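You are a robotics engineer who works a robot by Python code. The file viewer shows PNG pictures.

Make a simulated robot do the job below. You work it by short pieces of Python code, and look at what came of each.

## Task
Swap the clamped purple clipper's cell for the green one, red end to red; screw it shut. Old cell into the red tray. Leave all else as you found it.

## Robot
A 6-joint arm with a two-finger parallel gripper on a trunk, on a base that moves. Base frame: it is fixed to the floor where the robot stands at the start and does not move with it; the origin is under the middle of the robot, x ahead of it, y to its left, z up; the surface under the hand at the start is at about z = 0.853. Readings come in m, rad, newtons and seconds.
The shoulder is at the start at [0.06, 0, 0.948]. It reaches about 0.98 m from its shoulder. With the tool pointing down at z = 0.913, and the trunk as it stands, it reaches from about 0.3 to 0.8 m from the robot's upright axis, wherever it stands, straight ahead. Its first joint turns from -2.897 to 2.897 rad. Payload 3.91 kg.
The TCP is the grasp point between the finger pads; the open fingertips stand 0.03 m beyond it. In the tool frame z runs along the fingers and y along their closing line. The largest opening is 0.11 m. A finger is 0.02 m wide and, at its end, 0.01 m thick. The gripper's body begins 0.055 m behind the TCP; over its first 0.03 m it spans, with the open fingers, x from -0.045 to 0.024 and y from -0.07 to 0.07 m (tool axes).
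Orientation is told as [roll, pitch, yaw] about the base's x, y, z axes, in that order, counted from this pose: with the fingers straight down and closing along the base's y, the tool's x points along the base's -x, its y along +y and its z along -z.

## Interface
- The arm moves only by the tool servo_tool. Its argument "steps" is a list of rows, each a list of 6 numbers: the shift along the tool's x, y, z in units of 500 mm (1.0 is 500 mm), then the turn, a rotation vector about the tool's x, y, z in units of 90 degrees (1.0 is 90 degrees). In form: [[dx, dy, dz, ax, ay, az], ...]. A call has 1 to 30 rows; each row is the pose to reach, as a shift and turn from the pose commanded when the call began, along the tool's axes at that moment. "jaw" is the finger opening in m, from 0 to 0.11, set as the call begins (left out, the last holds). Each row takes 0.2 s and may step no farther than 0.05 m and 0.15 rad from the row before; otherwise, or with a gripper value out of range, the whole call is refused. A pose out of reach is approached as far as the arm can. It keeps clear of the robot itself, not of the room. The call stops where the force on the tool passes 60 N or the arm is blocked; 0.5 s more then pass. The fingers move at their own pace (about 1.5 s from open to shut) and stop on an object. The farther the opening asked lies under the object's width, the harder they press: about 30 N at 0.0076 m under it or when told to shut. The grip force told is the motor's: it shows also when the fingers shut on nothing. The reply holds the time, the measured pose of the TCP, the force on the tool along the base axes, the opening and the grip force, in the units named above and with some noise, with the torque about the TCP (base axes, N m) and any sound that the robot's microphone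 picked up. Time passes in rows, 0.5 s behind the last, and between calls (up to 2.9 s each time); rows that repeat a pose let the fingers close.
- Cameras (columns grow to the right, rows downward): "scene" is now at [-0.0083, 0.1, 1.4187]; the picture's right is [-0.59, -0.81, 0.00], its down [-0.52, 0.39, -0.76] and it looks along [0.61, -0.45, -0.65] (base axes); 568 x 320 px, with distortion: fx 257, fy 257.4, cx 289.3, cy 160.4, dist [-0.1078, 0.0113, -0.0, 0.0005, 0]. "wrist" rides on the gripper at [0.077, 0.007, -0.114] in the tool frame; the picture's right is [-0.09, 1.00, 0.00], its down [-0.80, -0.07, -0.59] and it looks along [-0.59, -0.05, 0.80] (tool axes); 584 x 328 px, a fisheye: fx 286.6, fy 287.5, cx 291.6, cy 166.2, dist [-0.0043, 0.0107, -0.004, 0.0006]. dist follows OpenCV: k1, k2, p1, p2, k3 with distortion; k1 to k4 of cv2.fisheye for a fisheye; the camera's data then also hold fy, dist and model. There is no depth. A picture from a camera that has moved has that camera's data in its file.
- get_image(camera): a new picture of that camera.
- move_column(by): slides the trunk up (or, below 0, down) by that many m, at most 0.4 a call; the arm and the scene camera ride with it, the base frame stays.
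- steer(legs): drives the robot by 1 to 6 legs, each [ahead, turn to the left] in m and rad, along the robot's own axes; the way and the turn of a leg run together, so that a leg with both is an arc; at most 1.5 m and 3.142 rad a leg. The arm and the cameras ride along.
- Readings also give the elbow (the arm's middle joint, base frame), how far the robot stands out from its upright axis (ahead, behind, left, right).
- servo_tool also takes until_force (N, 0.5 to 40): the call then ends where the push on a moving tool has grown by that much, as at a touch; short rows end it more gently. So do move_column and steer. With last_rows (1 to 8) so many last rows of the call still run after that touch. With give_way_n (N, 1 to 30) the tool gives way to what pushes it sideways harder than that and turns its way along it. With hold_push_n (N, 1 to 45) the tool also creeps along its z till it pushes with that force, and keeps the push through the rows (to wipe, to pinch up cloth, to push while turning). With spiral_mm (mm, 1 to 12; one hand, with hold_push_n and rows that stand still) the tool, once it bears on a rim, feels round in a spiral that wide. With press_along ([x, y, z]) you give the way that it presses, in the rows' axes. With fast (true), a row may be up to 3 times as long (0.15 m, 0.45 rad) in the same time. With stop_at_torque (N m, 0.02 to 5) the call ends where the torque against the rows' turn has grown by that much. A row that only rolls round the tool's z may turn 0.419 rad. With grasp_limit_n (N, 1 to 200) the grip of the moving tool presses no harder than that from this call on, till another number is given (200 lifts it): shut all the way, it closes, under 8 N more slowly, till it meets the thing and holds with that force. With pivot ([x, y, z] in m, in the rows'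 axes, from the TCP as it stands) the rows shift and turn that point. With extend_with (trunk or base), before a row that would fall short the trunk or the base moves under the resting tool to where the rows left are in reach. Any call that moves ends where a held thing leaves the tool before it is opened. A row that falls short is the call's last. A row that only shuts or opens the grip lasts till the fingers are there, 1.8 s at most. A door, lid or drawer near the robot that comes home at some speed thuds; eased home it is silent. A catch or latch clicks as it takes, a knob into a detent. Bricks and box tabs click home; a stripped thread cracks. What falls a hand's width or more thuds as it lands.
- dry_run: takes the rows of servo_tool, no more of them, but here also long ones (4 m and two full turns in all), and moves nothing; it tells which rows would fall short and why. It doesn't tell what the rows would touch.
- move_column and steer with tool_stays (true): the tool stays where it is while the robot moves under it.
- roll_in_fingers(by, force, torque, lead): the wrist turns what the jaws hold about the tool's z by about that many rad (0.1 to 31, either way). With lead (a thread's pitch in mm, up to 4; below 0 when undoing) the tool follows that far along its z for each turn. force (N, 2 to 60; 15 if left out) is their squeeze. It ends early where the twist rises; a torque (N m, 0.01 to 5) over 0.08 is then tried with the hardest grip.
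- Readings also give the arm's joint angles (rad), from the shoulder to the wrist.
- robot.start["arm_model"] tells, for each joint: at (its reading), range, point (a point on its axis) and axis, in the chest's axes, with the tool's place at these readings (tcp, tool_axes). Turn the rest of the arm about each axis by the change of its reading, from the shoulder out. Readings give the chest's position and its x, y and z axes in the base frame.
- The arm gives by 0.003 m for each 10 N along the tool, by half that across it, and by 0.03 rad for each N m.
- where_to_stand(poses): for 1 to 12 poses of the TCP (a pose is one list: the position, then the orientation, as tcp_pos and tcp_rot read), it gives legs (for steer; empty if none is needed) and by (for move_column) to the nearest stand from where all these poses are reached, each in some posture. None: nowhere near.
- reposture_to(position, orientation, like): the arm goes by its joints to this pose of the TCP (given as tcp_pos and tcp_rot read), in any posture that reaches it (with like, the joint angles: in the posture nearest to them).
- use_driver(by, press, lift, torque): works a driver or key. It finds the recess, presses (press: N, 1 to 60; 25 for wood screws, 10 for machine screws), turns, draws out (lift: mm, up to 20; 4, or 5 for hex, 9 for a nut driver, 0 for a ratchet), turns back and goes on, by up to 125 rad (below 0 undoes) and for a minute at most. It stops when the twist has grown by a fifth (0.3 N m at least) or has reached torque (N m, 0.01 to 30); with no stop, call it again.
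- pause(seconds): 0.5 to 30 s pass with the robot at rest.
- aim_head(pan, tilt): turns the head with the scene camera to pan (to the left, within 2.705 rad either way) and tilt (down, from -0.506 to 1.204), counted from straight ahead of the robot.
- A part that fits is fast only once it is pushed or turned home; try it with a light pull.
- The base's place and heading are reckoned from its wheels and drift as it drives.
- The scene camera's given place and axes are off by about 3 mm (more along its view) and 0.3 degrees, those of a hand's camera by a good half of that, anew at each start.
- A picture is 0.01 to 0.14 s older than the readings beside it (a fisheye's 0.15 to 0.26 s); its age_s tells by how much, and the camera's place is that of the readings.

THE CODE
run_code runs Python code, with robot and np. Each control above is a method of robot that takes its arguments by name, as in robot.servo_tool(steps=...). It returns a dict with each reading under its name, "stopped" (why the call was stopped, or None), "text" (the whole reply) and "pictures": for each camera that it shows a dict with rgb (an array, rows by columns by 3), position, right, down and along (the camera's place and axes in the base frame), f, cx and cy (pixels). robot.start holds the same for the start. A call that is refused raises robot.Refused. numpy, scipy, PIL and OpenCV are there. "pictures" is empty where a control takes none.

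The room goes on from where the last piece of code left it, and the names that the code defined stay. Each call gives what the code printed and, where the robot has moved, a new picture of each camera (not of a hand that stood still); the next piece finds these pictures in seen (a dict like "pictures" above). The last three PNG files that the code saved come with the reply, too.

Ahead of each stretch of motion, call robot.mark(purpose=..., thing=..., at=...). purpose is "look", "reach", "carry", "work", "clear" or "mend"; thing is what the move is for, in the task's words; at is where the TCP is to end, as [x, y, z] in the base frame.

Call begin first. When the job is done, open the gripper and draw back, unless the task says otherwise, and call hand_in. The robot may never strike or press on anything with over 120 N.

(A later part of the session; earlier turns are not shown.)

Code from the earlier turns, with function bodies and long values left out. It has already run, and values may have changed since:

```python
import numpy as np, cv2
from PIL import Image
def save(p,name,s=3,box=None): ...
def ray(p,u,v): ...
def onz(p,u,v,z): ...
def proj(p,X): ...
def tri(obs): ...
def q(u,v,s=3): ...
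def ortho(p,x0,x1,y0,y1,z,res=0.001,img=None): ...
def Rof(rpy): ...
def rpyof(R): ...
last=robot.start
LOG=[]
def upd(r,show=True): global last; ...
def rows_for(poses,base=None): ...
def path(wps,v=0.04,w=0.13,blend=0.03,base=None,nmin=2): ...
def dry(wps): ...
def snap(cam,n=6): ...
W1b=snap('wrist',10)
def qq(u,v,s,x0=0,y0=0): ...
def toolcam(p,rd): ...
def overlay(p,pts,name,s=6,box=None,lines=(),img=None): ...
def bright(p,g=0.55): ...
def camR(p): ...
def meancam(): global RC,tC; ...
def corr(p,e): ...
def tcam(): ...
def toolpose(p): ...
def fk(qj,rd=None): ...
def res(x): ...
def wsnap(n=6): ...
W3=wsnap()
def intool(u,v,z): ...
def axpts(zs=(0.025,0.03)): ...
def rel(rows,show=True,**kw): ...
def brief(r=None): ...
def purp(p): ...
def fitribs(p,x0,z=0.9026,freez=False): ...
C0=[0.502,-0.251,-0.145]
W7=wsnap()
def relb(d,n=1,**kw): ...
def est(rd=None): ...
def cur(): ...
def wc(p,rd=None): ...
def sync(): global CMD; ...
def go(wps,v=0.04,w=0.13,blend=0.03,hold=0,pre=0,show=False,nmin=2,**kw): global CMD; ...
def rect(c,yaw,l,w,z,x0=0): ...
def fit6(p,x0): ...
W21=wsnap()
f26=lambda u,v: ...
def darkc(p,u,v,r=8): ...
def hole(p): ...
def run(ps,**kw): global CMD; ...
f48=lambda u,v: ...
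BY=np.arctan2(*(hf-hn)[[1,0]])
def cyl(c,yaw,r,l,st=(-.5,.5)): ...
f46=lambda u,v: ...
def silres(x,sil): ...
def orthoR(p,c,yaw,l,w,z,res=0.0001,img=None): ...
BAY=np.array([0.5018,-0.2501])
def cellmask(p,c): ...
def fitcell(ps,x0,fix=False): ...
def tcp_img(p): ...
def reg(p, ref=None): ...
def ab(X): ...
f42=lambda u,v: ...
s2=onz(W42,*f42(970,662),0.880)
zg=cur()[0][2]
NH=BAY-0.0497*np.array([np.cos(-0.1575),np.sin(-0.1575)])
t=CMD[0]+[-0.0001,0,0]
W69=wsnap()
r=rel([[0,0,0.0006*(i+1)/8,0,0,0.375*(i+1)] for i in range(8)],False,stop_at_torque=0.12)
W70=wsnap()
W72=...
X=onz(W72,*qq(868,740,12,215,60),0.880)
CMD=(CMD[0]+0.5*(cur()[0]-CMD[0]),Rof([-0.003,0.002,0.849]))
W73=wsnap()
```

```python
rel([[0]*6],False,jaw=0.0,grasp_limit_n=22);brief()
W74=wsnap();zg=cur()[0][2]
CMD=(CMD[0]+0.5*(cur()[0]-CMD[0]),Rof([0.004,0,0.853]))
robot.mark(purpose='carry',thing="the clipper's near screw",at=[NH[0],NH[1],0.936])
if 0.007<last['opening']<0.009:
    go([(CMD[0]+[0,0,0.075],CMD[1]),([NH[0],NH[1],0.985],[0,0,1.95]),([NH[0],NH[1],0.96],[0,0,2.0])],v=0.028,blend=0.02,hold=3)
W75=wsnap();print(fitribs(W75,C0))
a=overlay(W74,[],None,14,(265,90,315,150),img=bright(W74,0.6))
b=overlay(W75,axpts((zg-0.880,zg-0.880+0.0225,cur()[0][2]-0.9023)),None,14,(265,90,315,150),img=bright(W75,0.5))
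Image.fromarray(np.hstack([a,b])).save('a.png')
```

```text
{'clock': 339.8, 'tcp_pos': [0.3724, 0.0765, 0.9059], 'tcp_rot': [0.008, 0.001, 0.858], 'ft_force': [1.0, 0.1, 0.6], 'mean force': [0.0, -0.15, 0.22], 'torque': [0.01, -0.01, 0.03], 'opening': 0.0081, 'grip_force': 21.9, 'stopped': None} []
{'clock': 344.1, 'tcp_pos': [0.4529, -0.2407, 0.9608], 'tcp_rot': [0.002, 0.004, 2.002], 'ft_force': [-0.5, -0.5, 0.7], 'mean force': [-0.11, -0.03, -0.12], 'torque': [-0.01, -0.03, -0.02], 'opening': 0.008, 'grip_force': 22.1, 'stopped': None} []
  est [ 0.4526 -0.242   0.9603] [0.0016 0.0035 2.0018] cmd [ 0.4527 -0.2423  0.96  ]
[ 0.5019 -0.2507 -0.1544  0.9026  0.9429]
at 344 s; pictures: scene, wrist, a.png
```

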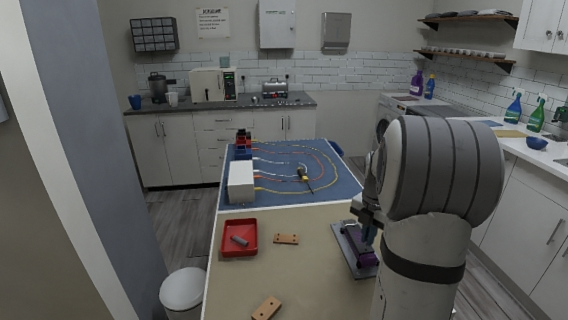

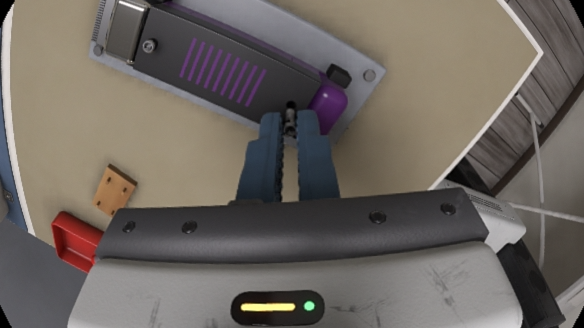

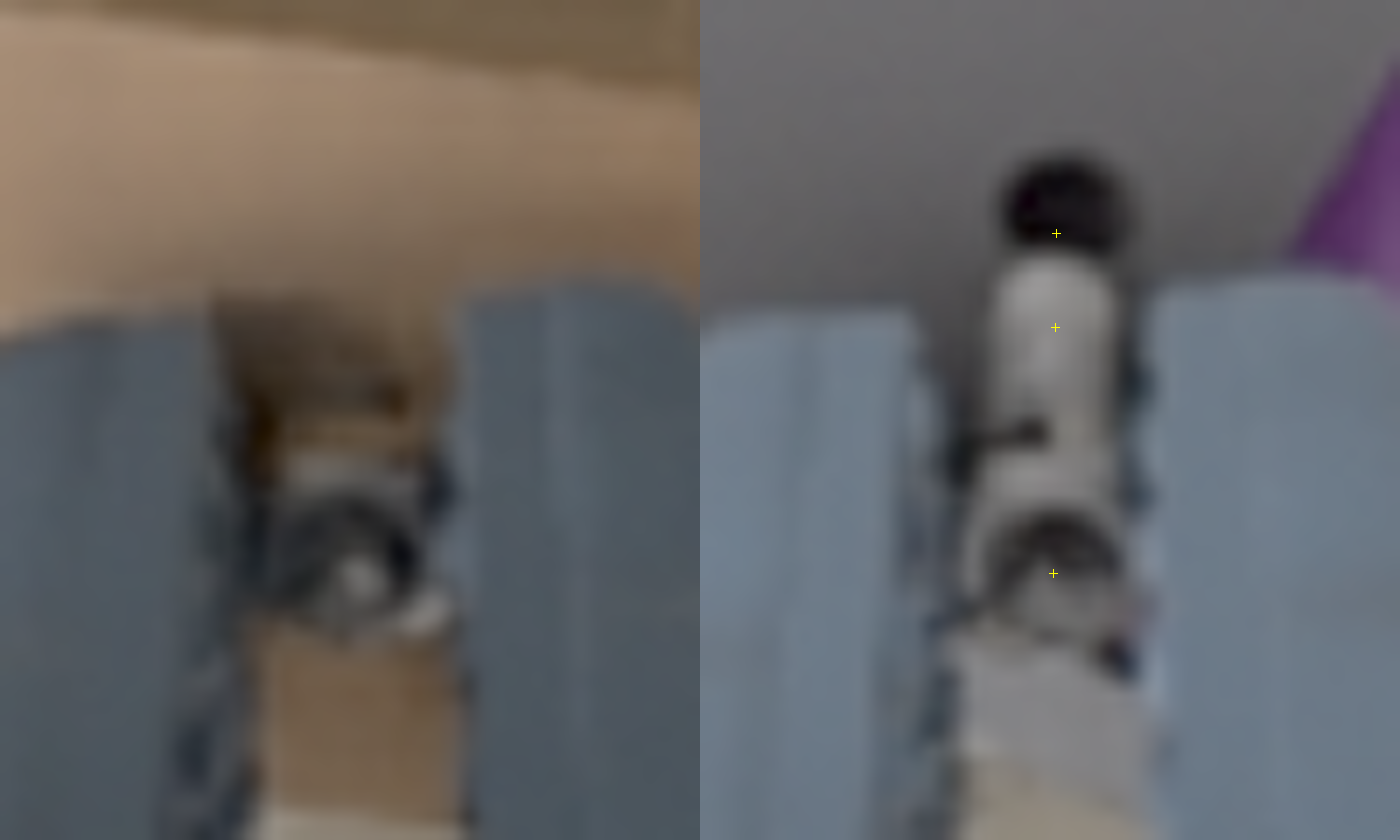

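```python
t=CMD[0]+[-0.0002,0,0]
run([(t-[0,0,z],CMD[1]) for z in(0.001,0.003,0.005,0.007,0.009,0.011,0.013,0.016,0.019,0.021,0.023,0.025,0.0265)],until_force=2)
W76=wsnap();print(fitribs(W76,C0))
overlay(W76,axpts((zg-0.880,zg-0.880+0.0225,cur()[0][2]-0.9023)),'a.png',14,(255,90,325,150),img=bright(W76,0.5))
```

```text
{'clock': 347.2, 'tcp_pos': [0.4521, -0.2424, 0.9363], 'tcp_rot': [0.002, 0.004, 2.002], 'ft_force': [0.2, -0.8, 0.2], 'torque': [0.0, 0.01, -0.02], 'opening': 0.008, 'grip_force': 22.1, 'stopped': "stopped in row 13: the force on the tool changed by as much as was asked; the commanded pose now lies on the row's line, as far along as the tool got"} []
  est [ 0.453  -0.2428  0.9371] [0.001  0.0043 2.0019] cmd [ 0.4525 -0.2423  0.9371]
[ 0.503  -0.2502 -0.1539  0.9026  0.9303]
at 347 s; pictures: scene, wrist, a.png
```

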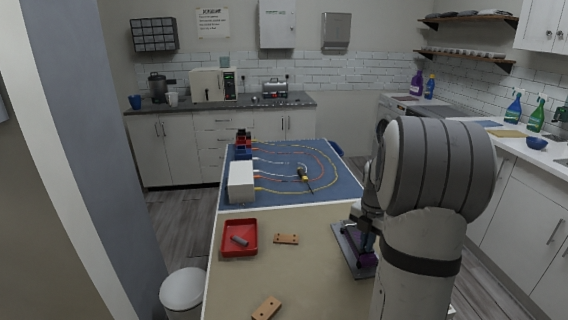

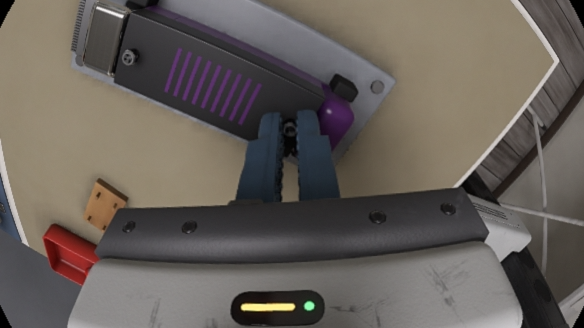

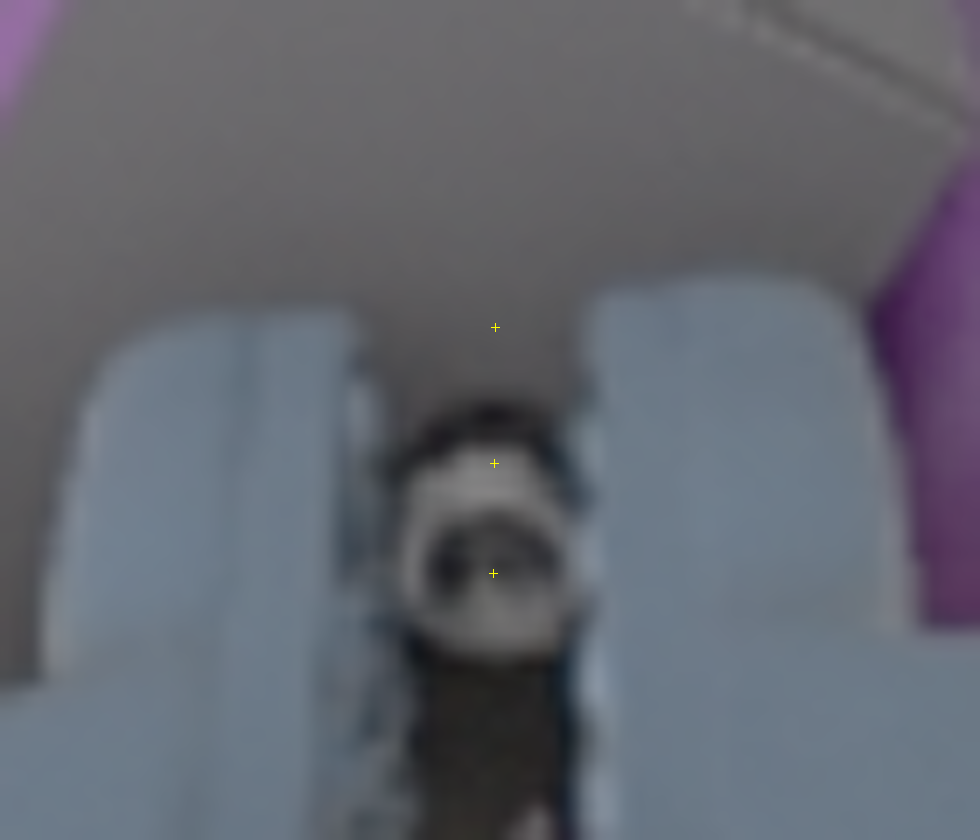

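```python
robot.mark(purpose='work',thing="the clipper's near screw",at=[NH[0],NH[1],0.9333])
r=upd(robot.roll_in_fingers(by=31,force=20,torque=0.2,lead=0.7))
W77=wsnap();print(cur()[0],fitribs(W77,C0))
overlay(W77,axpts((cur()[0][2]-0.9071,cur()[0][2]-0.9023)),'a.png',16,(250,95,330,155),img=bright(W77,0.55))
```

```text
clock: 409.6
tcp_pos: [0.4545, -0.2426, 0.9333]
tcp_rot: [0.0, 0.0, -2.095]
ft_force: [0.5, -0.1, 0.4]
mean force: [-0.28, -0.1, 0.71]
torque: [0.04, -0.03, -0.02]
opening: 0.035
grip_force: 0.0
joint angles: [0.552, 0.262, 0.0, 1.937, 0.0, 0.942, 1.541]
elbow: [0.1788, -0.0717, 1.3247]
trunk travel left (down, up): [-0.373, 0.237]
robot x, y, heading: [-0.0009, 0.0008, -0.0]
stands out: [0.522, 0.26, 0.263, 0.298]
chest position: [0.0003, 0.0, 0.9472]
chest axes: [[1.0, 0.0, -0.0001], [0.0, 1.0, 0.0], [0.0001, 0.0, 1.0]]
head pan, tilt: [-0.298, 0.45]
fingers rolled: 24.016
strokes: 11
[ 0.4537 -0.2425  0.9327] [ 0.503  -0.2514 -0.1513  0.9026  0.9307]
at 410 s; pictures: scene, wrist, a.png
```

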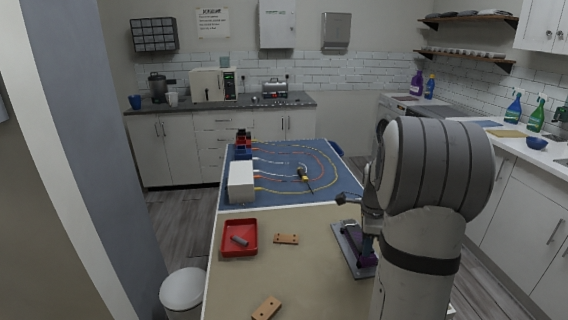

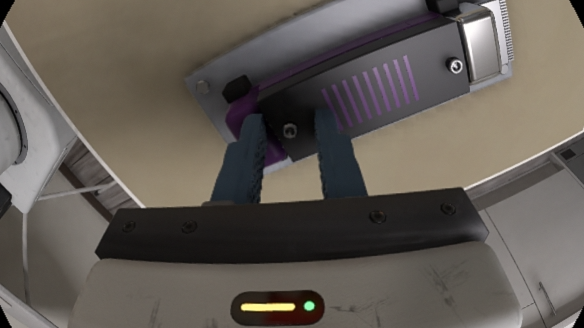

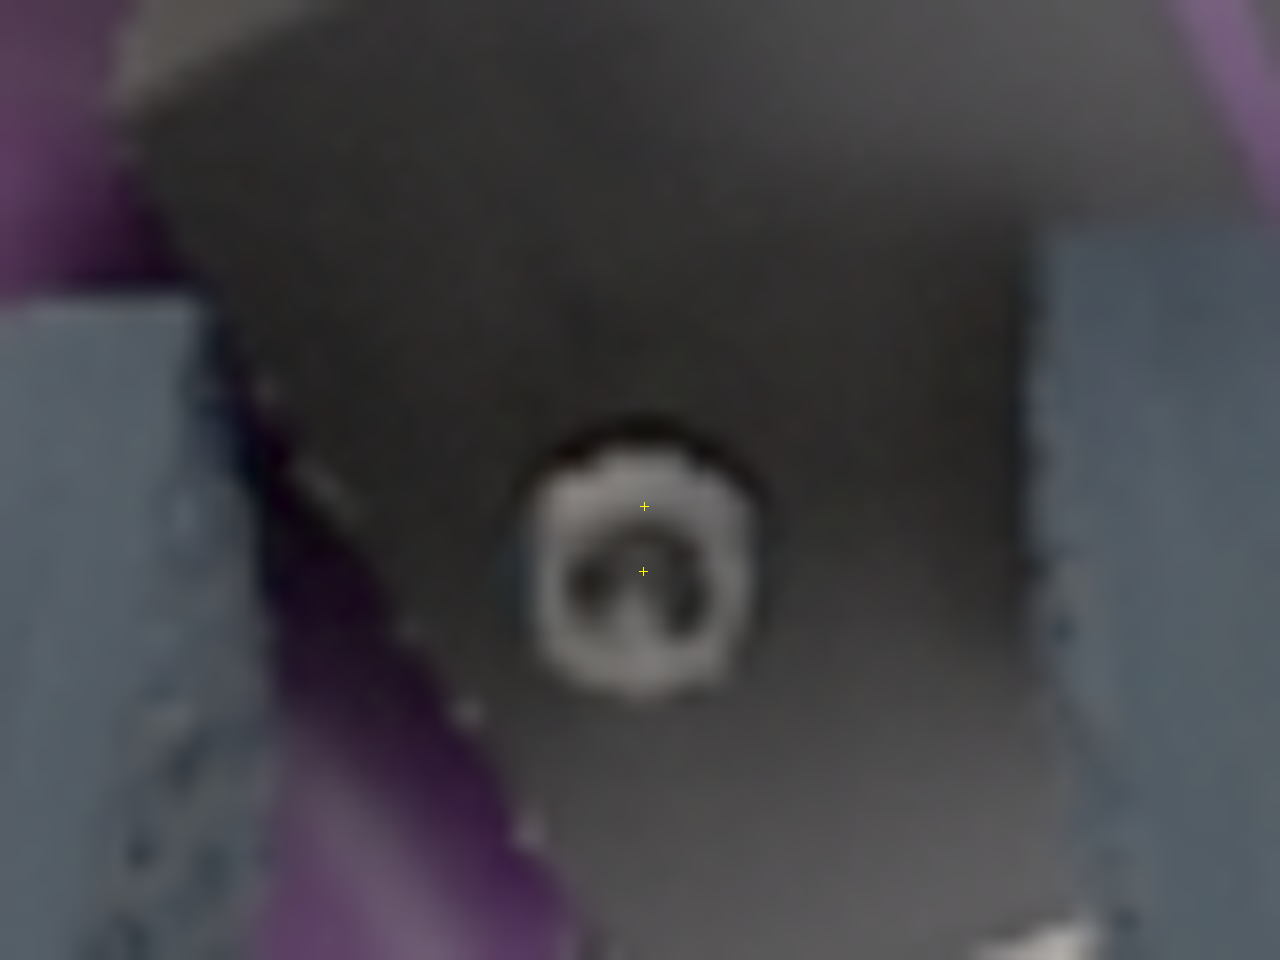

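```python
rel([[0,0,-0.0007,0,0,0]],False,jaw=0.016);brief()
r=upd(robot.roll_in_fingers(by=16,force=20,torque=0.2,lead=0.3))
W78=wsnap();print(cur()[0],fitribs(W78,C0))
overlay(W78,axpts((cur()[0][2]-0.9071,cur()[0][2]-0.9023)),'a.png',16,(250,95,330,155),img=bright(W78,0.55))
```

```text
{'clock': 410.7, 'tcp_pos': [0.4527, -0.2418, 0.9343], 'tcp_rot': [-0.005, -0.003, -2.092], 'ft_force': [0.7, -0.2, -0.1], 'torque': [0.0, 0.02, 0.01], 'opening': 0.016, 'grip_force': 0.1, 'stopped': None} []
clock: 444.5
tcp_pos: [0.4534, -0.2424, 0.9341]
tcp_rot: [-0.007, -0.001, -1.897]
ft_force: [0.5, -0.4, 0.2]
mean force: [-0.31, 0.22, 0.48]
torque: [0.02, 0.03, 0.01]
opening: 0.0153
grip_force: 0.1
joint angles: [0.552, 0.264, 0.0, 1.932, -0.002, 0.953, 1.349]
elbow: [0.1805, -0.0728, 1.3293]
trunk travel left (down, up): [-0.373, 0.237]
robot x, y, heading: [-0.0009, 0.0008, -0.0]
stands out: [0.514, 0.26, 0.263, 0.298]
chest position: [0.0003, 0.0, 0.9471]
chest axes: [[1.0, 0.0, -0.0001], [0.0, 1.0, 0.0], [0.0001, 0.0, 1.0]]
head pan, tilt: [-0.298, 0.45]
fingers rolled: 9.599
strokes: 6
stopped: it turns too hard, or the strokes slip, at about 0.13 N m
[ 0.4531 -0.2425  0.9334] [ 0.5027 -0.2505 -0.1567  0.9026  0.9417]
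at 445 s; pictures: scene, wrist, a.png
```

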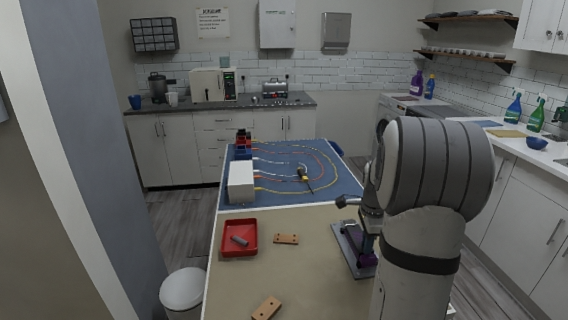

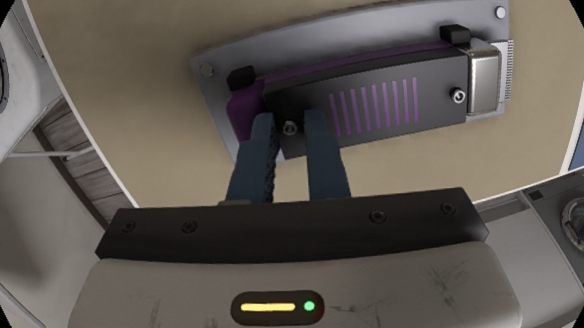

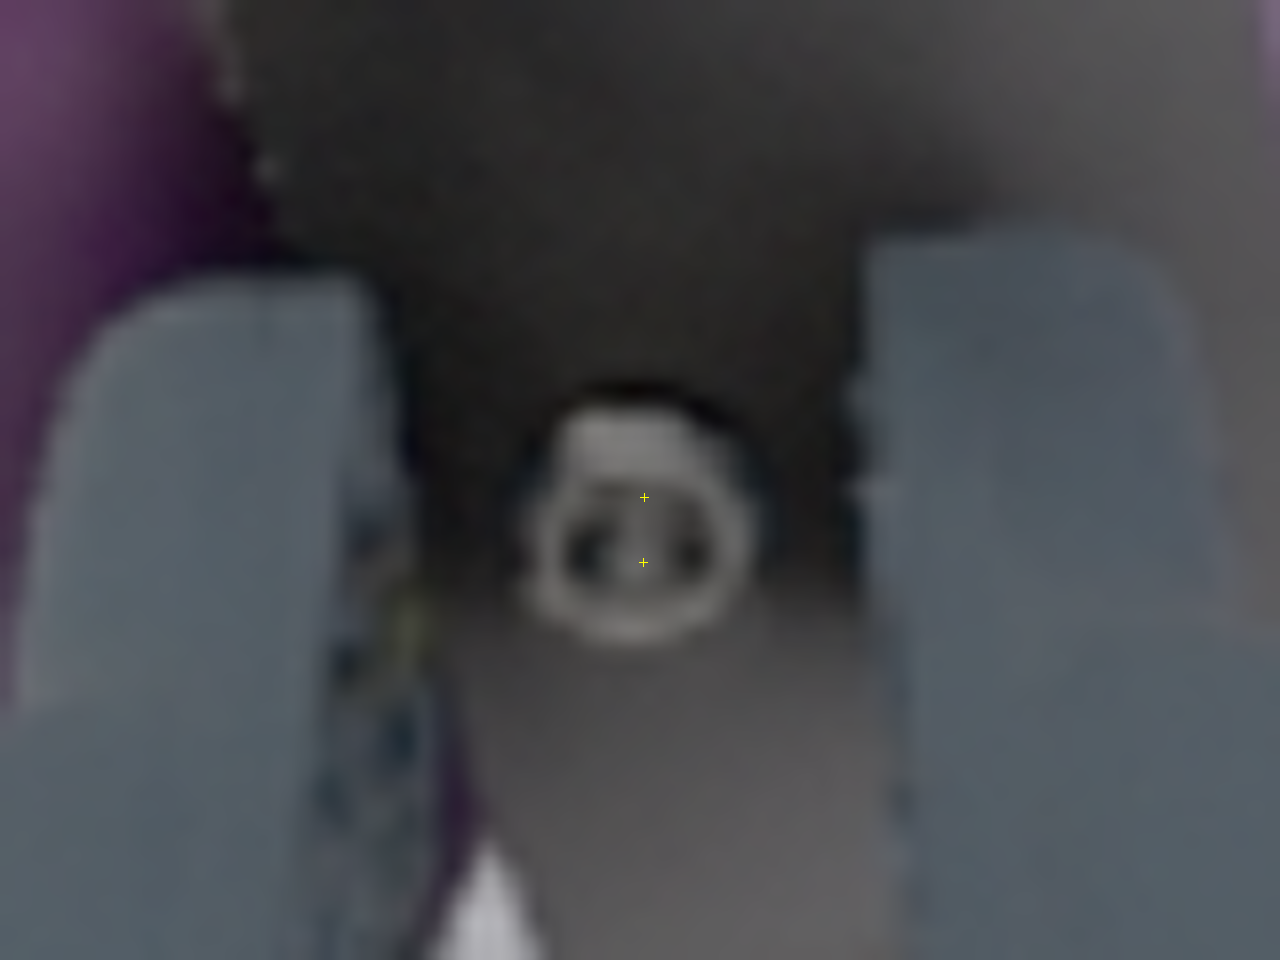

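```python
p0=cur()[0];CMD=(p0+[0,0,0.0003],Rof([-0.004,-0.001,-1.897]))
FARP=np.array([0.5517,-0.2578])
robot.mark(purpose='reach',thing="the clipper's far screw",at=[FARP[0],FARP[1],0.9365])
go([(p0+[0,0,0.02],[0,0,-1.55]),([FARP[0],FARP[1],0.956],[0,0,0.85]),([FARP[0],FARP[1],0.945],[0,0,1.0])],v=0.008,w=0.14,blend=0.01,hold=2)
W79=wsnap();f=fitribs(W79,C0);print(f)
overlay(W79,axpts((cur()[0][2]-0.9104,cur()[0][2]-0.9023)),'a.png',16,(250,85,330,145),img=bright(W79,0.55))
def covview(p):
    p=wc(p);f=fitribs(p,C0);return orthoR(p,f,f[2],0.14,0.06,0.9023,0.00012,img=bright(p,.55))
Image.fromarray(np.hstack([covview(p) for p in(W7,W79)])).save('b.png')
```

```text
{'clock': 449.6, 'tcp_pos': [0.552, -0.2585, 0.944], 'tcp_rot': [0.004, 0.002, 1.001], 'ft_force': [-0.6, -0.6, 0.3], 'mean force': [0.11, 0.05, 0.28], 'torque': [0.0, 0.04, 0.02], 'opening': 0.0153, 'grip_force': 0.0, 'stopped': None} []
  est [ 0.5517 -0.2579  0.9439] [0.0035 0.0021 1.    ] cmd [ 0.5517 -0.2578  0.945 ]
[ 0.5027 -0.2515 -0.1516  0.9026  0.9458]
at 450 s; pictures: scene, wrist, a.png, b.png
```

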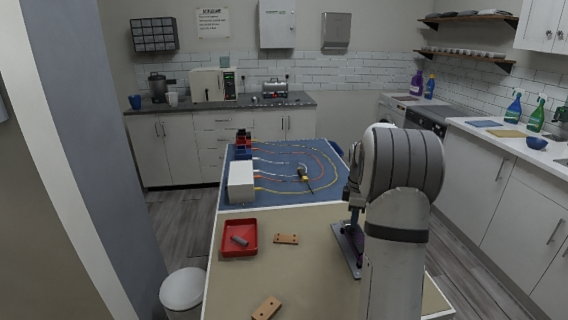

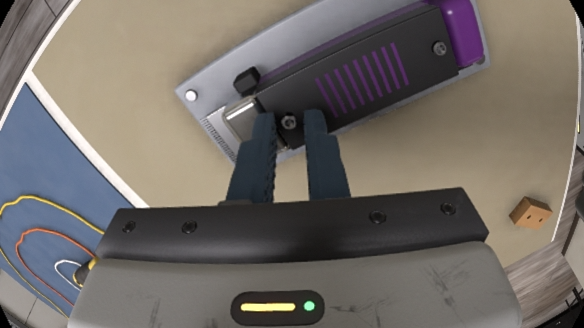

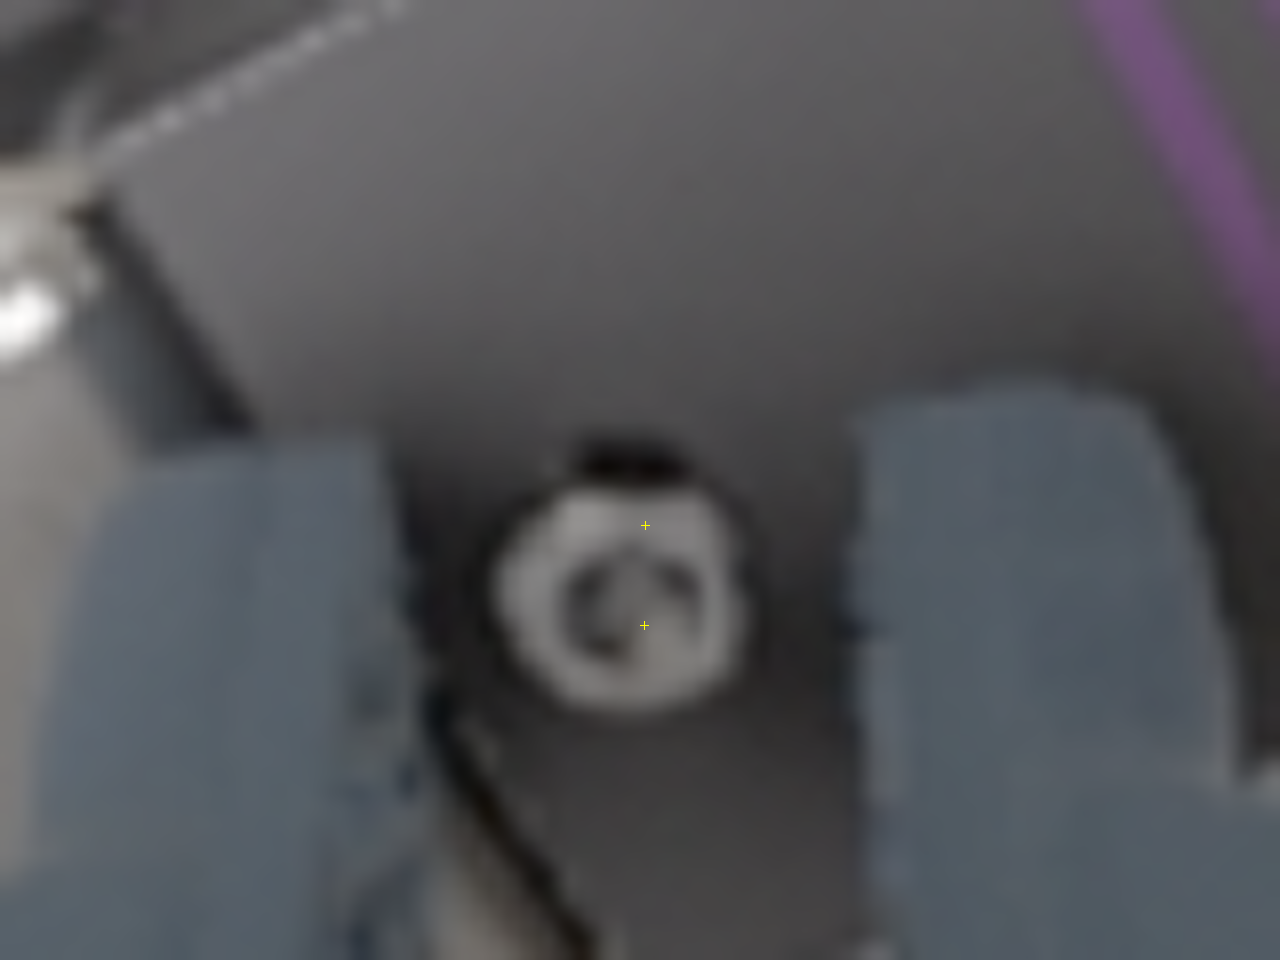

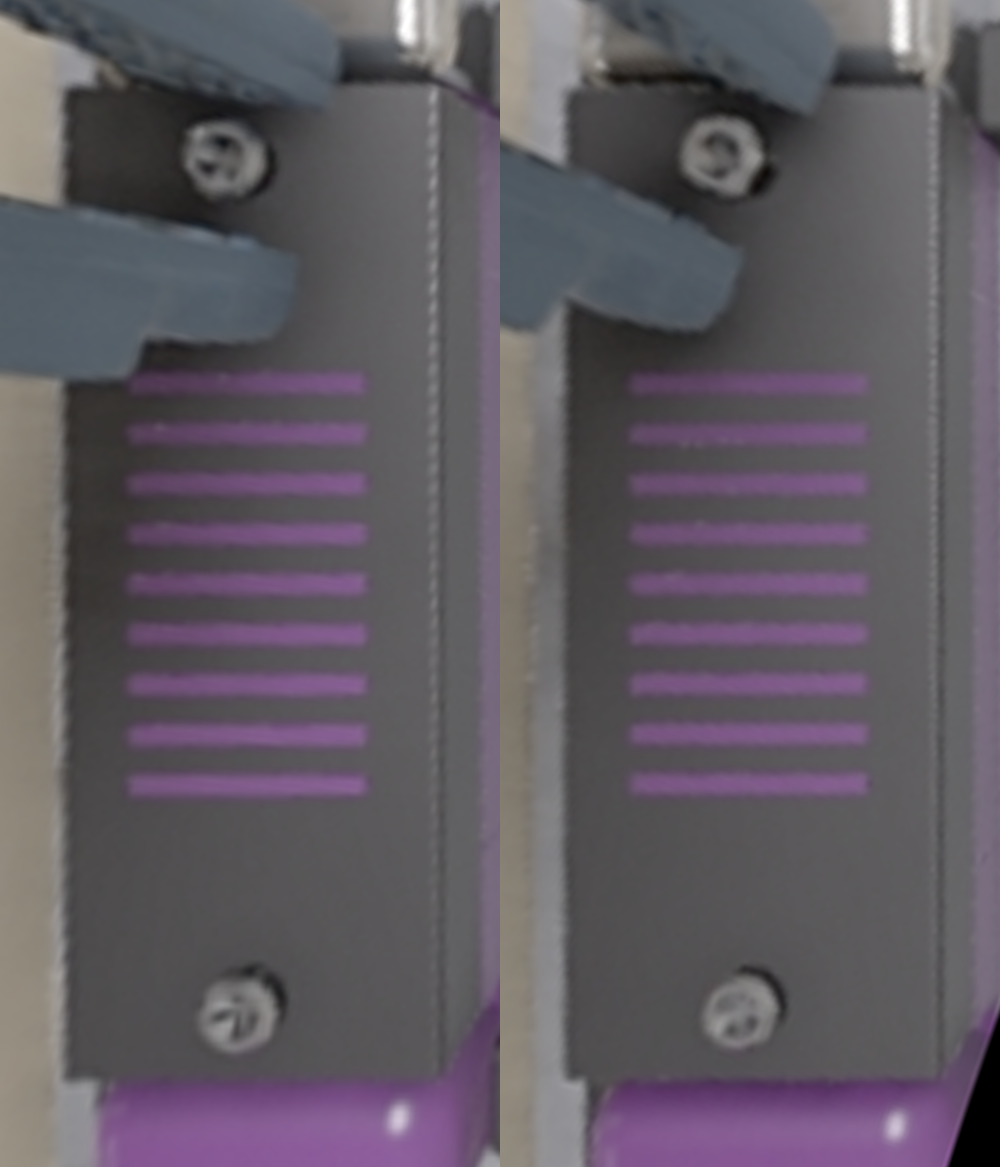

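```python
CMD=(CMD[0]+[0,0,-0.0005],Rof([0.002,0.001,1.0]))
go([([0.5517,-0.2580,0.9362],[0,0,1.0])],v=0.005)
robot.mark(purpose='work',thing="the clipper's far screw",at=[FARP[0],FARP[1],0.9333])
r=upd(robot.roll_in_fingers(by=31,force=20,torque=0.2,lead=0.6))
W80=wsnap();print(cur()[0],fitribs(W80,C0))
overlay(W80,axpts((cur()[0][2]-0.9071,cur()[0][2]-0.9023)),'a.png',16,(250,95,330,155),img=bright(W80,0.55))
```

```text
{'clock': 450.7, 'tcp_pos': [0.5501, -0.2577, 0.9365], 'tcp_rot': [0.002, 0.002, 0.999], 'ft_force': [-0.2, 0.9, 0.4], 'torque': [0.0, 0.01, -0.01], 'opening': 0.0153, 'grip_force': 0.1, 'stopped': None} []
  est [ 0.5509 -0.2575  0.936 ] [0.0025 0.0021 0.999 ] cmd [ 0.5517 -0.258   0.9362]
clock: 513.9
tcp_pos: [0.5531, -0.2581, 0.9354]
tcp_rot: [-0.004, 0.0, -2.765]
ft_force: [-0.3, 0.5, 0.0]
mean force: [-0.17, 0.14, 0.18]
torque: [0.01, 0.03, -0.01]
opening: 0.0148
grip_force: 0.1
joint angles: [0.483, 0.471, 0.0, 1.611, 0.003, 1.063, 2.279]
elbow: [0.2505, -0.0995, 1.2887]
trunk travel left (down, up): [-0.373, 0.237]
robot x, y, heading: [-0.0009, 0.0008, -0.0]
stands out: [0.653, 0.26, 0.263, 0.319]
chest position: [0.0004, 0.0, 0.9472]
chest axes: [[1.0, 0.0, -0.0002], [0.0, 1.0, 0.0], [0.0002, 0.0, 1.0]]
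head pan, tilt: [-0.298, 0.45]
fingers rolled: 28.449
strokes: 11
stopped: it turns too hard, or the strokes slip, at about 0.11 N m
[ 0.5528 -0.2579  0.9344] [ 0.5057 -0.2683 -0.1194  0.9026  0.2652]
at 514 s; pictures: scene, wrist, a.png
```

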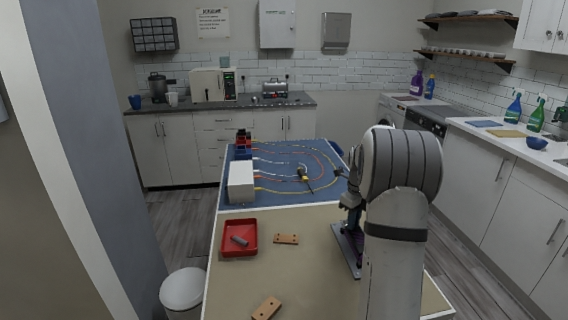

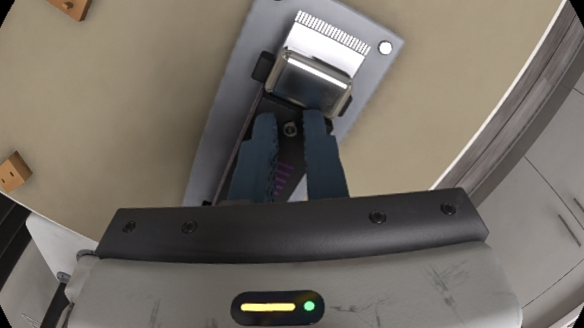

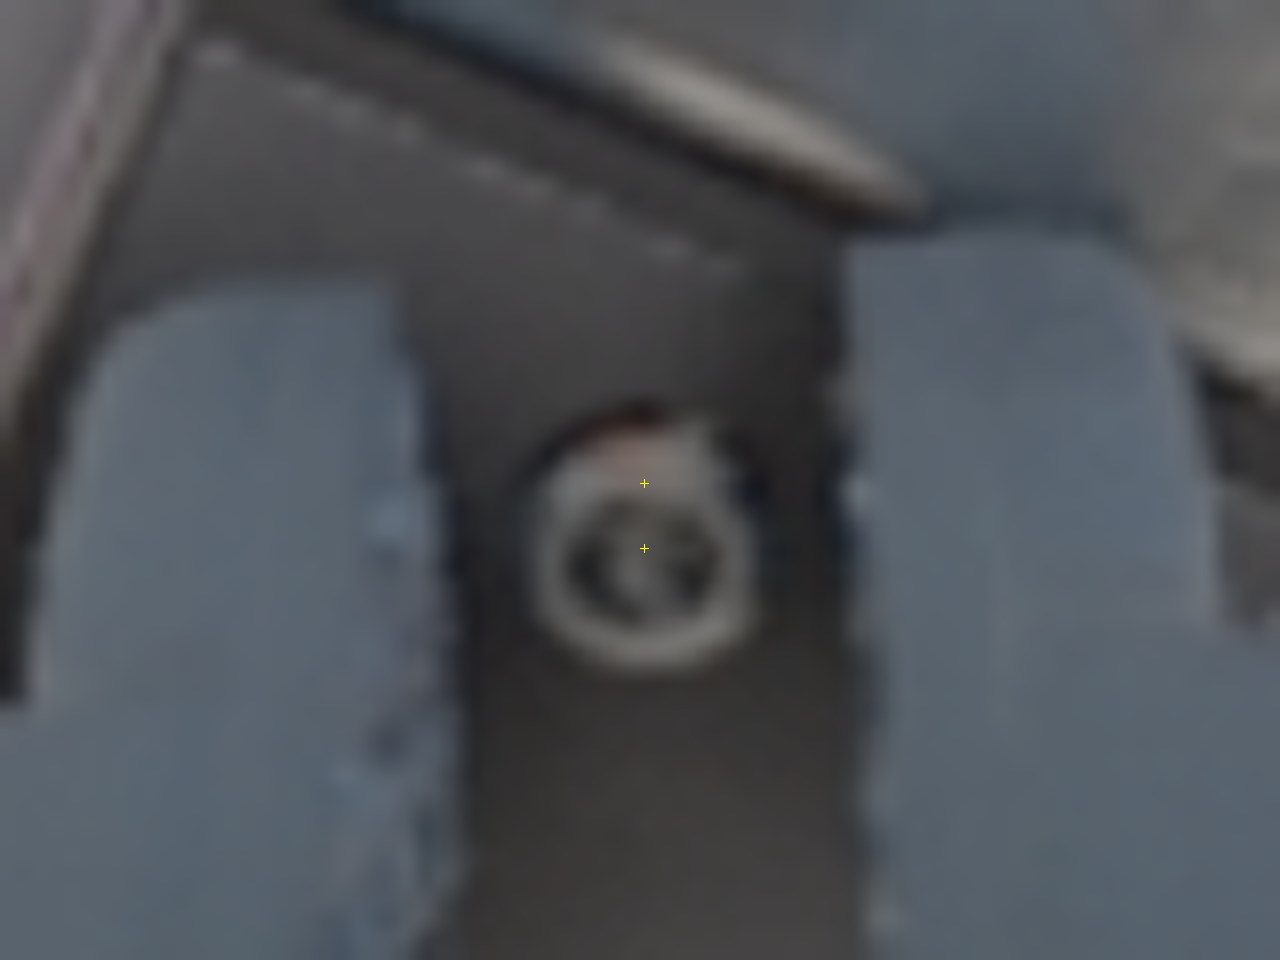

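```python
p,R=cur();d=R.T@np.array([-0.0005,0,-0.0011])
rel([list(d*(i+1)/6)+[0,0,-0.39*(i+1)] for i in range(6)]+[list(d)+[0,0,-2.34]],False);brief();print(cur()[0])
W81=wsnap()
rel([[0]*6],False,jaw=0.0,grasp_limit_n=200);brief();print(cur()[0])
W82=wsnap()
r=rel([[0,0,0,0,0,0.1*(i+1)] for i in range(7)],False,stop_at_torque=0.2);brief()
W83=wsnap()
Image.fromarray(np.hstack([covview(p)[:500] for p in(W3,W81,W82)])).save('b.png')
Image.fromarray(np.hstack([overlay(p,[],None,20,(275,112,305,147),img=bright(p)) for p in(W82,W83)])).save('a.png')
```

```text
{'clock': 515.7, 'tcp_pos': [0.5512, -0.2561, 0.9332], 'tcp_rot': [0.003, 0.004, -0.418], 'ft_force': [0.3, 0.2, -0.2], 'torque': [-0.02, -0.01, -0.02], 'opening': 0.0148, 'grip_force': 0.0, 'stopped': None} []
[ 0.5513 -0.2566  0.9329]
{'clock': 516.2, 'tcp_pos': [0.5511, -0.2565, 0.9333], 'tcp_rot': [0.001, 0.004, -0.418], 'ft_force': [0.2, -0.6, 1.8], 'mean force': [-0.52, -0.92, 0.51], 'torque': [-0.01, 0.02, -0.02], 'opening': 0.0076, 'grip_force': 29.8, 'stopped': None} []
[ 0.5516 -0.2572  0.9335]
{'clock': 518.4, 'tcp_pos': [0.5513, -0.2564, 0.9336], 'tcp_rot': [0.0, 0.0, -1.121], 'ft_force': [-0.2, 0.1, 0.8], 'torque': [-0.08, -0.01, 0.02], 'opening': 0.0074, 'grip_force': 29.8, 'stopped': None} []
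at 518 s; pictures: scene, wrist, b.png, a.png
```

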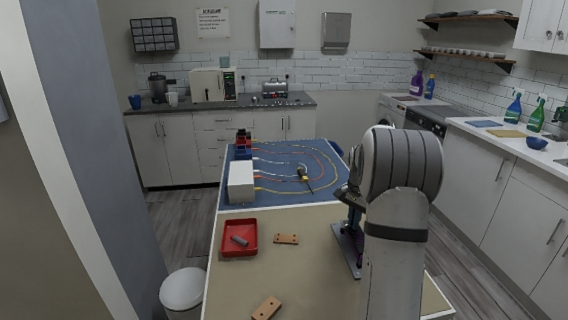

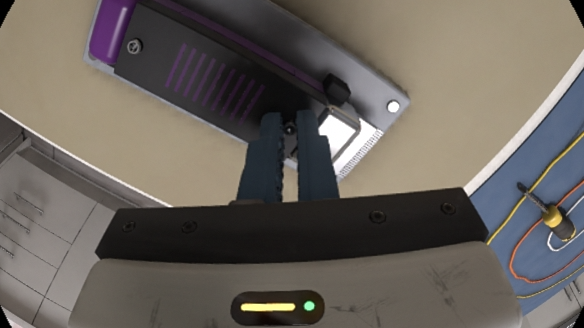

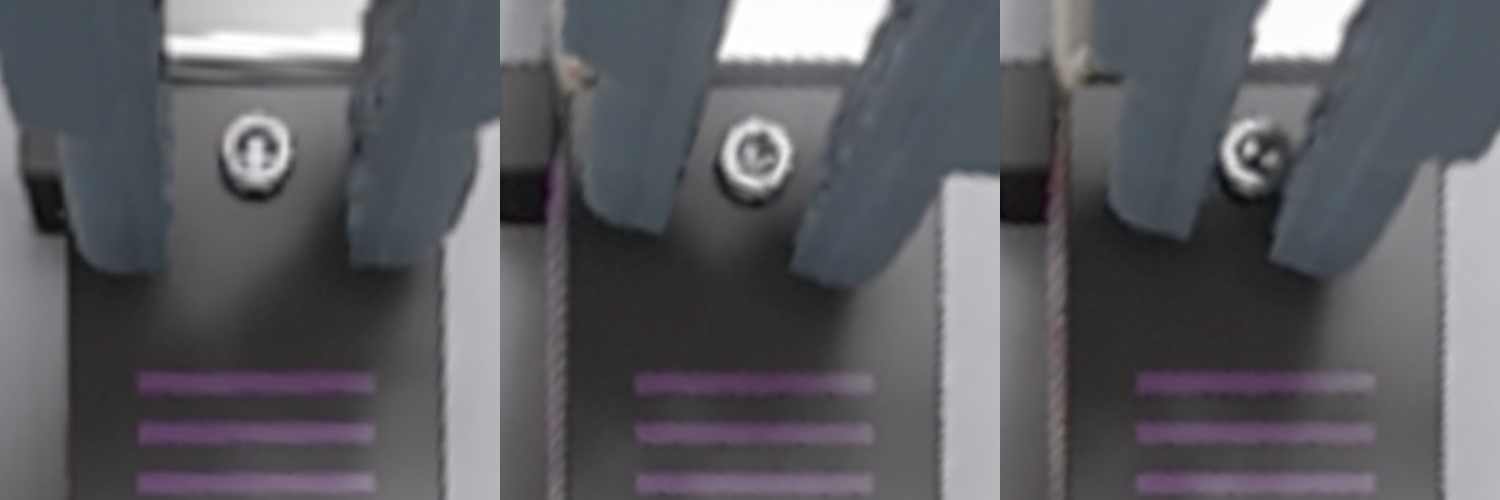

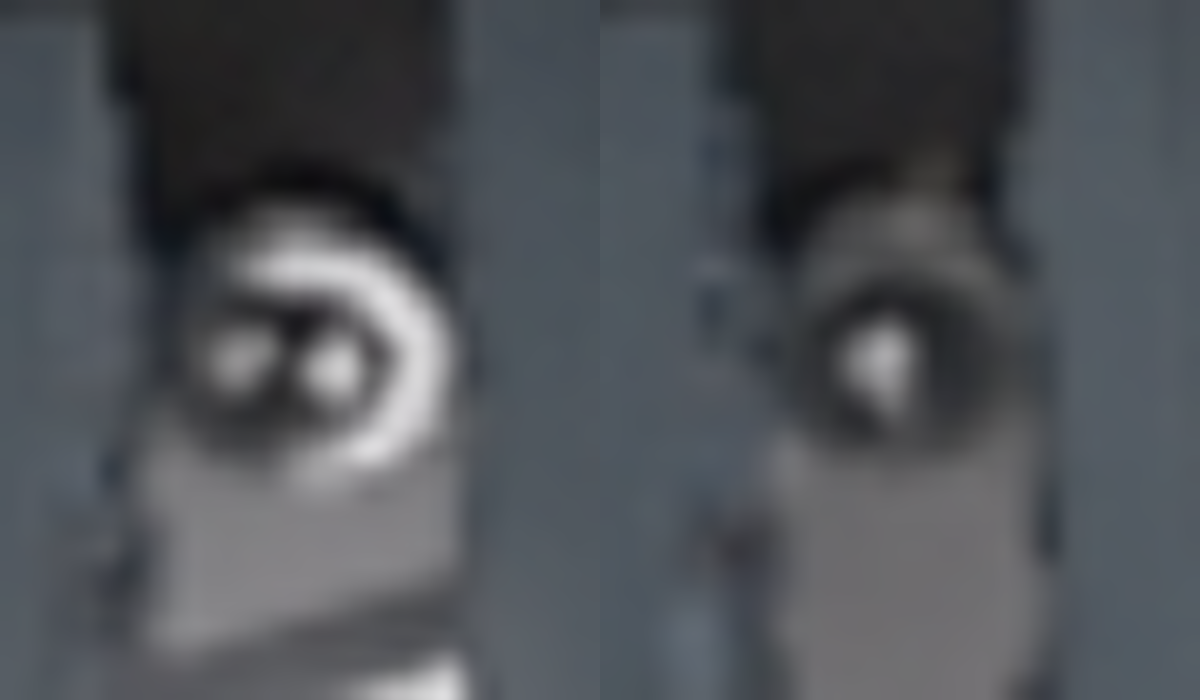

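```python
r=rel([[0,0,0,0,0,0.1*(i+1)] for i in range(8)],False,stop_at_torque=0.09);brief()
```

```text
{'clock': 520.7, 'tcp_pos': [0.5511, -0.2578, 0.9335], 'tcp_rot': [0.004, 0.007, -1.923], 'ft_force': [2.5, -2.0, 3.2], 'torque': [-0.01, -0.05, 0.04], 'opening': 0.0074, 'grip_force': 30.2, 'stopped': None} []
at 521 s; pictures: scene, wrist
```

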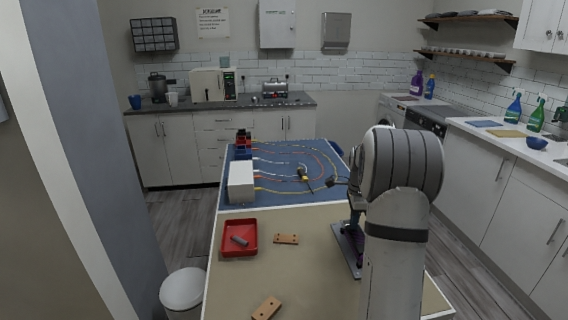

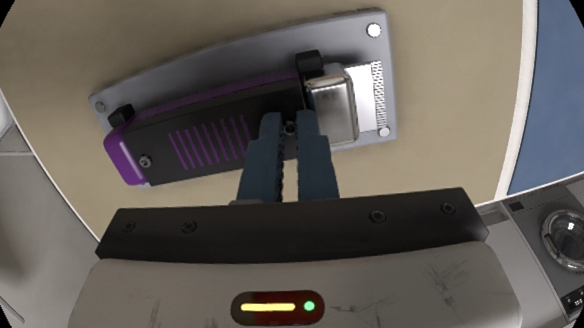

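```python
W84=wsnap(16)
rel([[0]*6],False,jaw=0.015)
rel([[0,0,0,0,0,-0.4],[0,0,0,0,0,-0.8]],False);brief()
W85a=wsnap(16)
rel([[0]*6]*2,False,jaw=0.0);brief()
W85=wsnap(16)
def enh(p,box=(278,116,302,142),s=18):
    g=p['f32'][box[1]:box[3],box[0]:box[2]];g=(255*np.clip(g/140,0,1)**0.6).astype(np.uint8)
    return cv2.resize(g,None,fx=s,fy=s,interpolation=cv2.INTER_CUBIC)
Image.fromarray(np.hstack([enh(p) for p in(W83,W85,W84)])).save('a.png')
```

```text
{'clock': 522.2, 'tcp_pos': [0.5497, -0.2568, 0.9333], 'tcp_rot': [0.0, 0.004, -1.122], 'ft_force': [-0.4, 1.2, 2.3], 'torque': [-0.01, 0.02, -0.03], 'opening': 0.0153, 'grip_force': 0.1, 'stopped': None} []
{'clock': 523.2, 'tcp_pos': [0.5506, -0.2559, 0.9325], 'tcp_rot': [0.001, 0.002, -1.117], 'ft_force': [-0.2, 1.9, 6.5], 'mean force': [-0.6, 1.59, 3.27], 'torque': [0.08, 0.02, 0.02], 'opening': 0.008, 'grip_force': 29.4, 'stopped': None} []
at 523 s; pictures: scene, wrist, a.png
```

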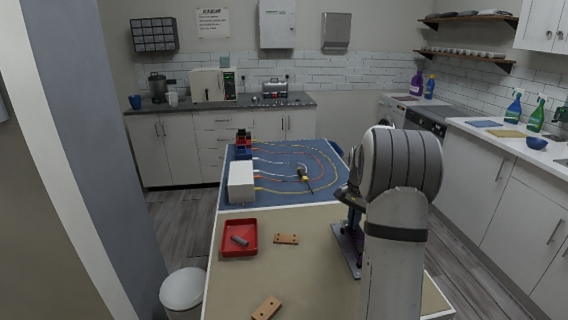

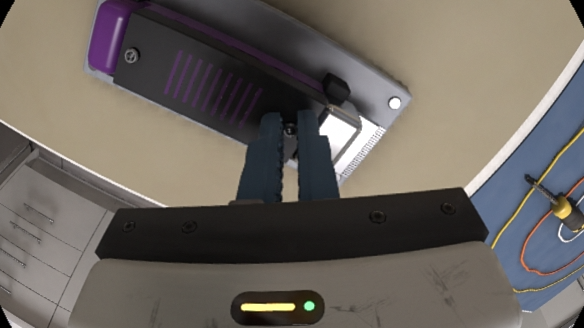

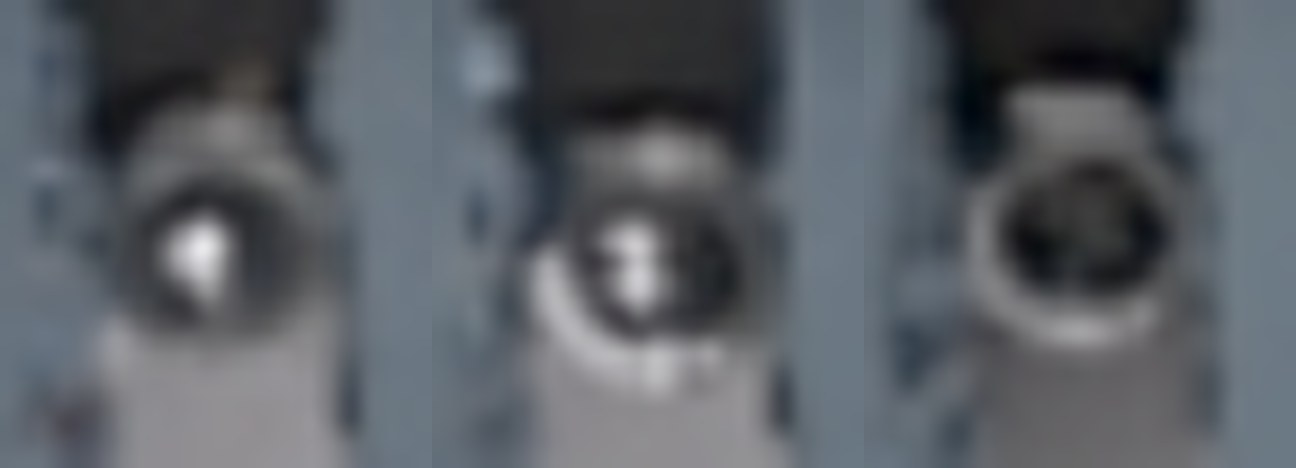

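```python
p0=cur()[0];CMD=(p0-[0,0,0.001],Rof([0.001,0.003,-1.12]))
END=[0.49,-0.22,1.06]
robot.mark(purpose='clear',thing="the purple clipper",at=END)
rel([[0,0,-0.001,0,0,0]],False,jaw=0.02);brief();CMD=(p0,CMD[1])
go([(p0+[0,0,0.05],[0,0,-0.9]),(END,[0,0,-0.155])],v=0.025,blend=0.025,hold=1,jaw=0.11)
W86=wsnap(10);S12=snap('scene',10)
save(W86,'a.png',3)
save(S12,'b.png',8,(195,160,395,320))
Image.fromarray(np.hstack([covview(p) for p in(W1b,W86,W85a)])).save('c.png')
print([l for r in LOG for l in r['text'].split('\n') if 'heard' in l])
```

```text
{'clock': 524.0, 'tcp_pos': [0.551, -0.2578, 0.934], 'tcp_rot': [0.0, 0.006, -1.122], 'ft_force': [0.1, -0.4, 0.6], 'torque': [0.01, 0.01, 0.0], 'opening': 0.0196, 'grip_force': 0.1, 'stopped': None} []
{'clock': 526.6, 'tcp_pos': [0.491, -0.2193, 1.0617], 'tcp_rot': [0.002, -0.003, -0.16], 'ft_force': [0.2, 0.5, 0.2], 'torque': [-0.02, 0.01, 0.02], 'opening': 0.11, 'grip_force': 0.1, 'stopped': None} []
  est [ 0.4908 -0.2199  1.0613] [ 0.0018 -0.0021 -0.1607] cmd [ 0.49 -0.22  1.06]
['heard: pop', 'heard: snap']
at 527 s; pictures: scene, wrist, a.png, b.png, c.png
```

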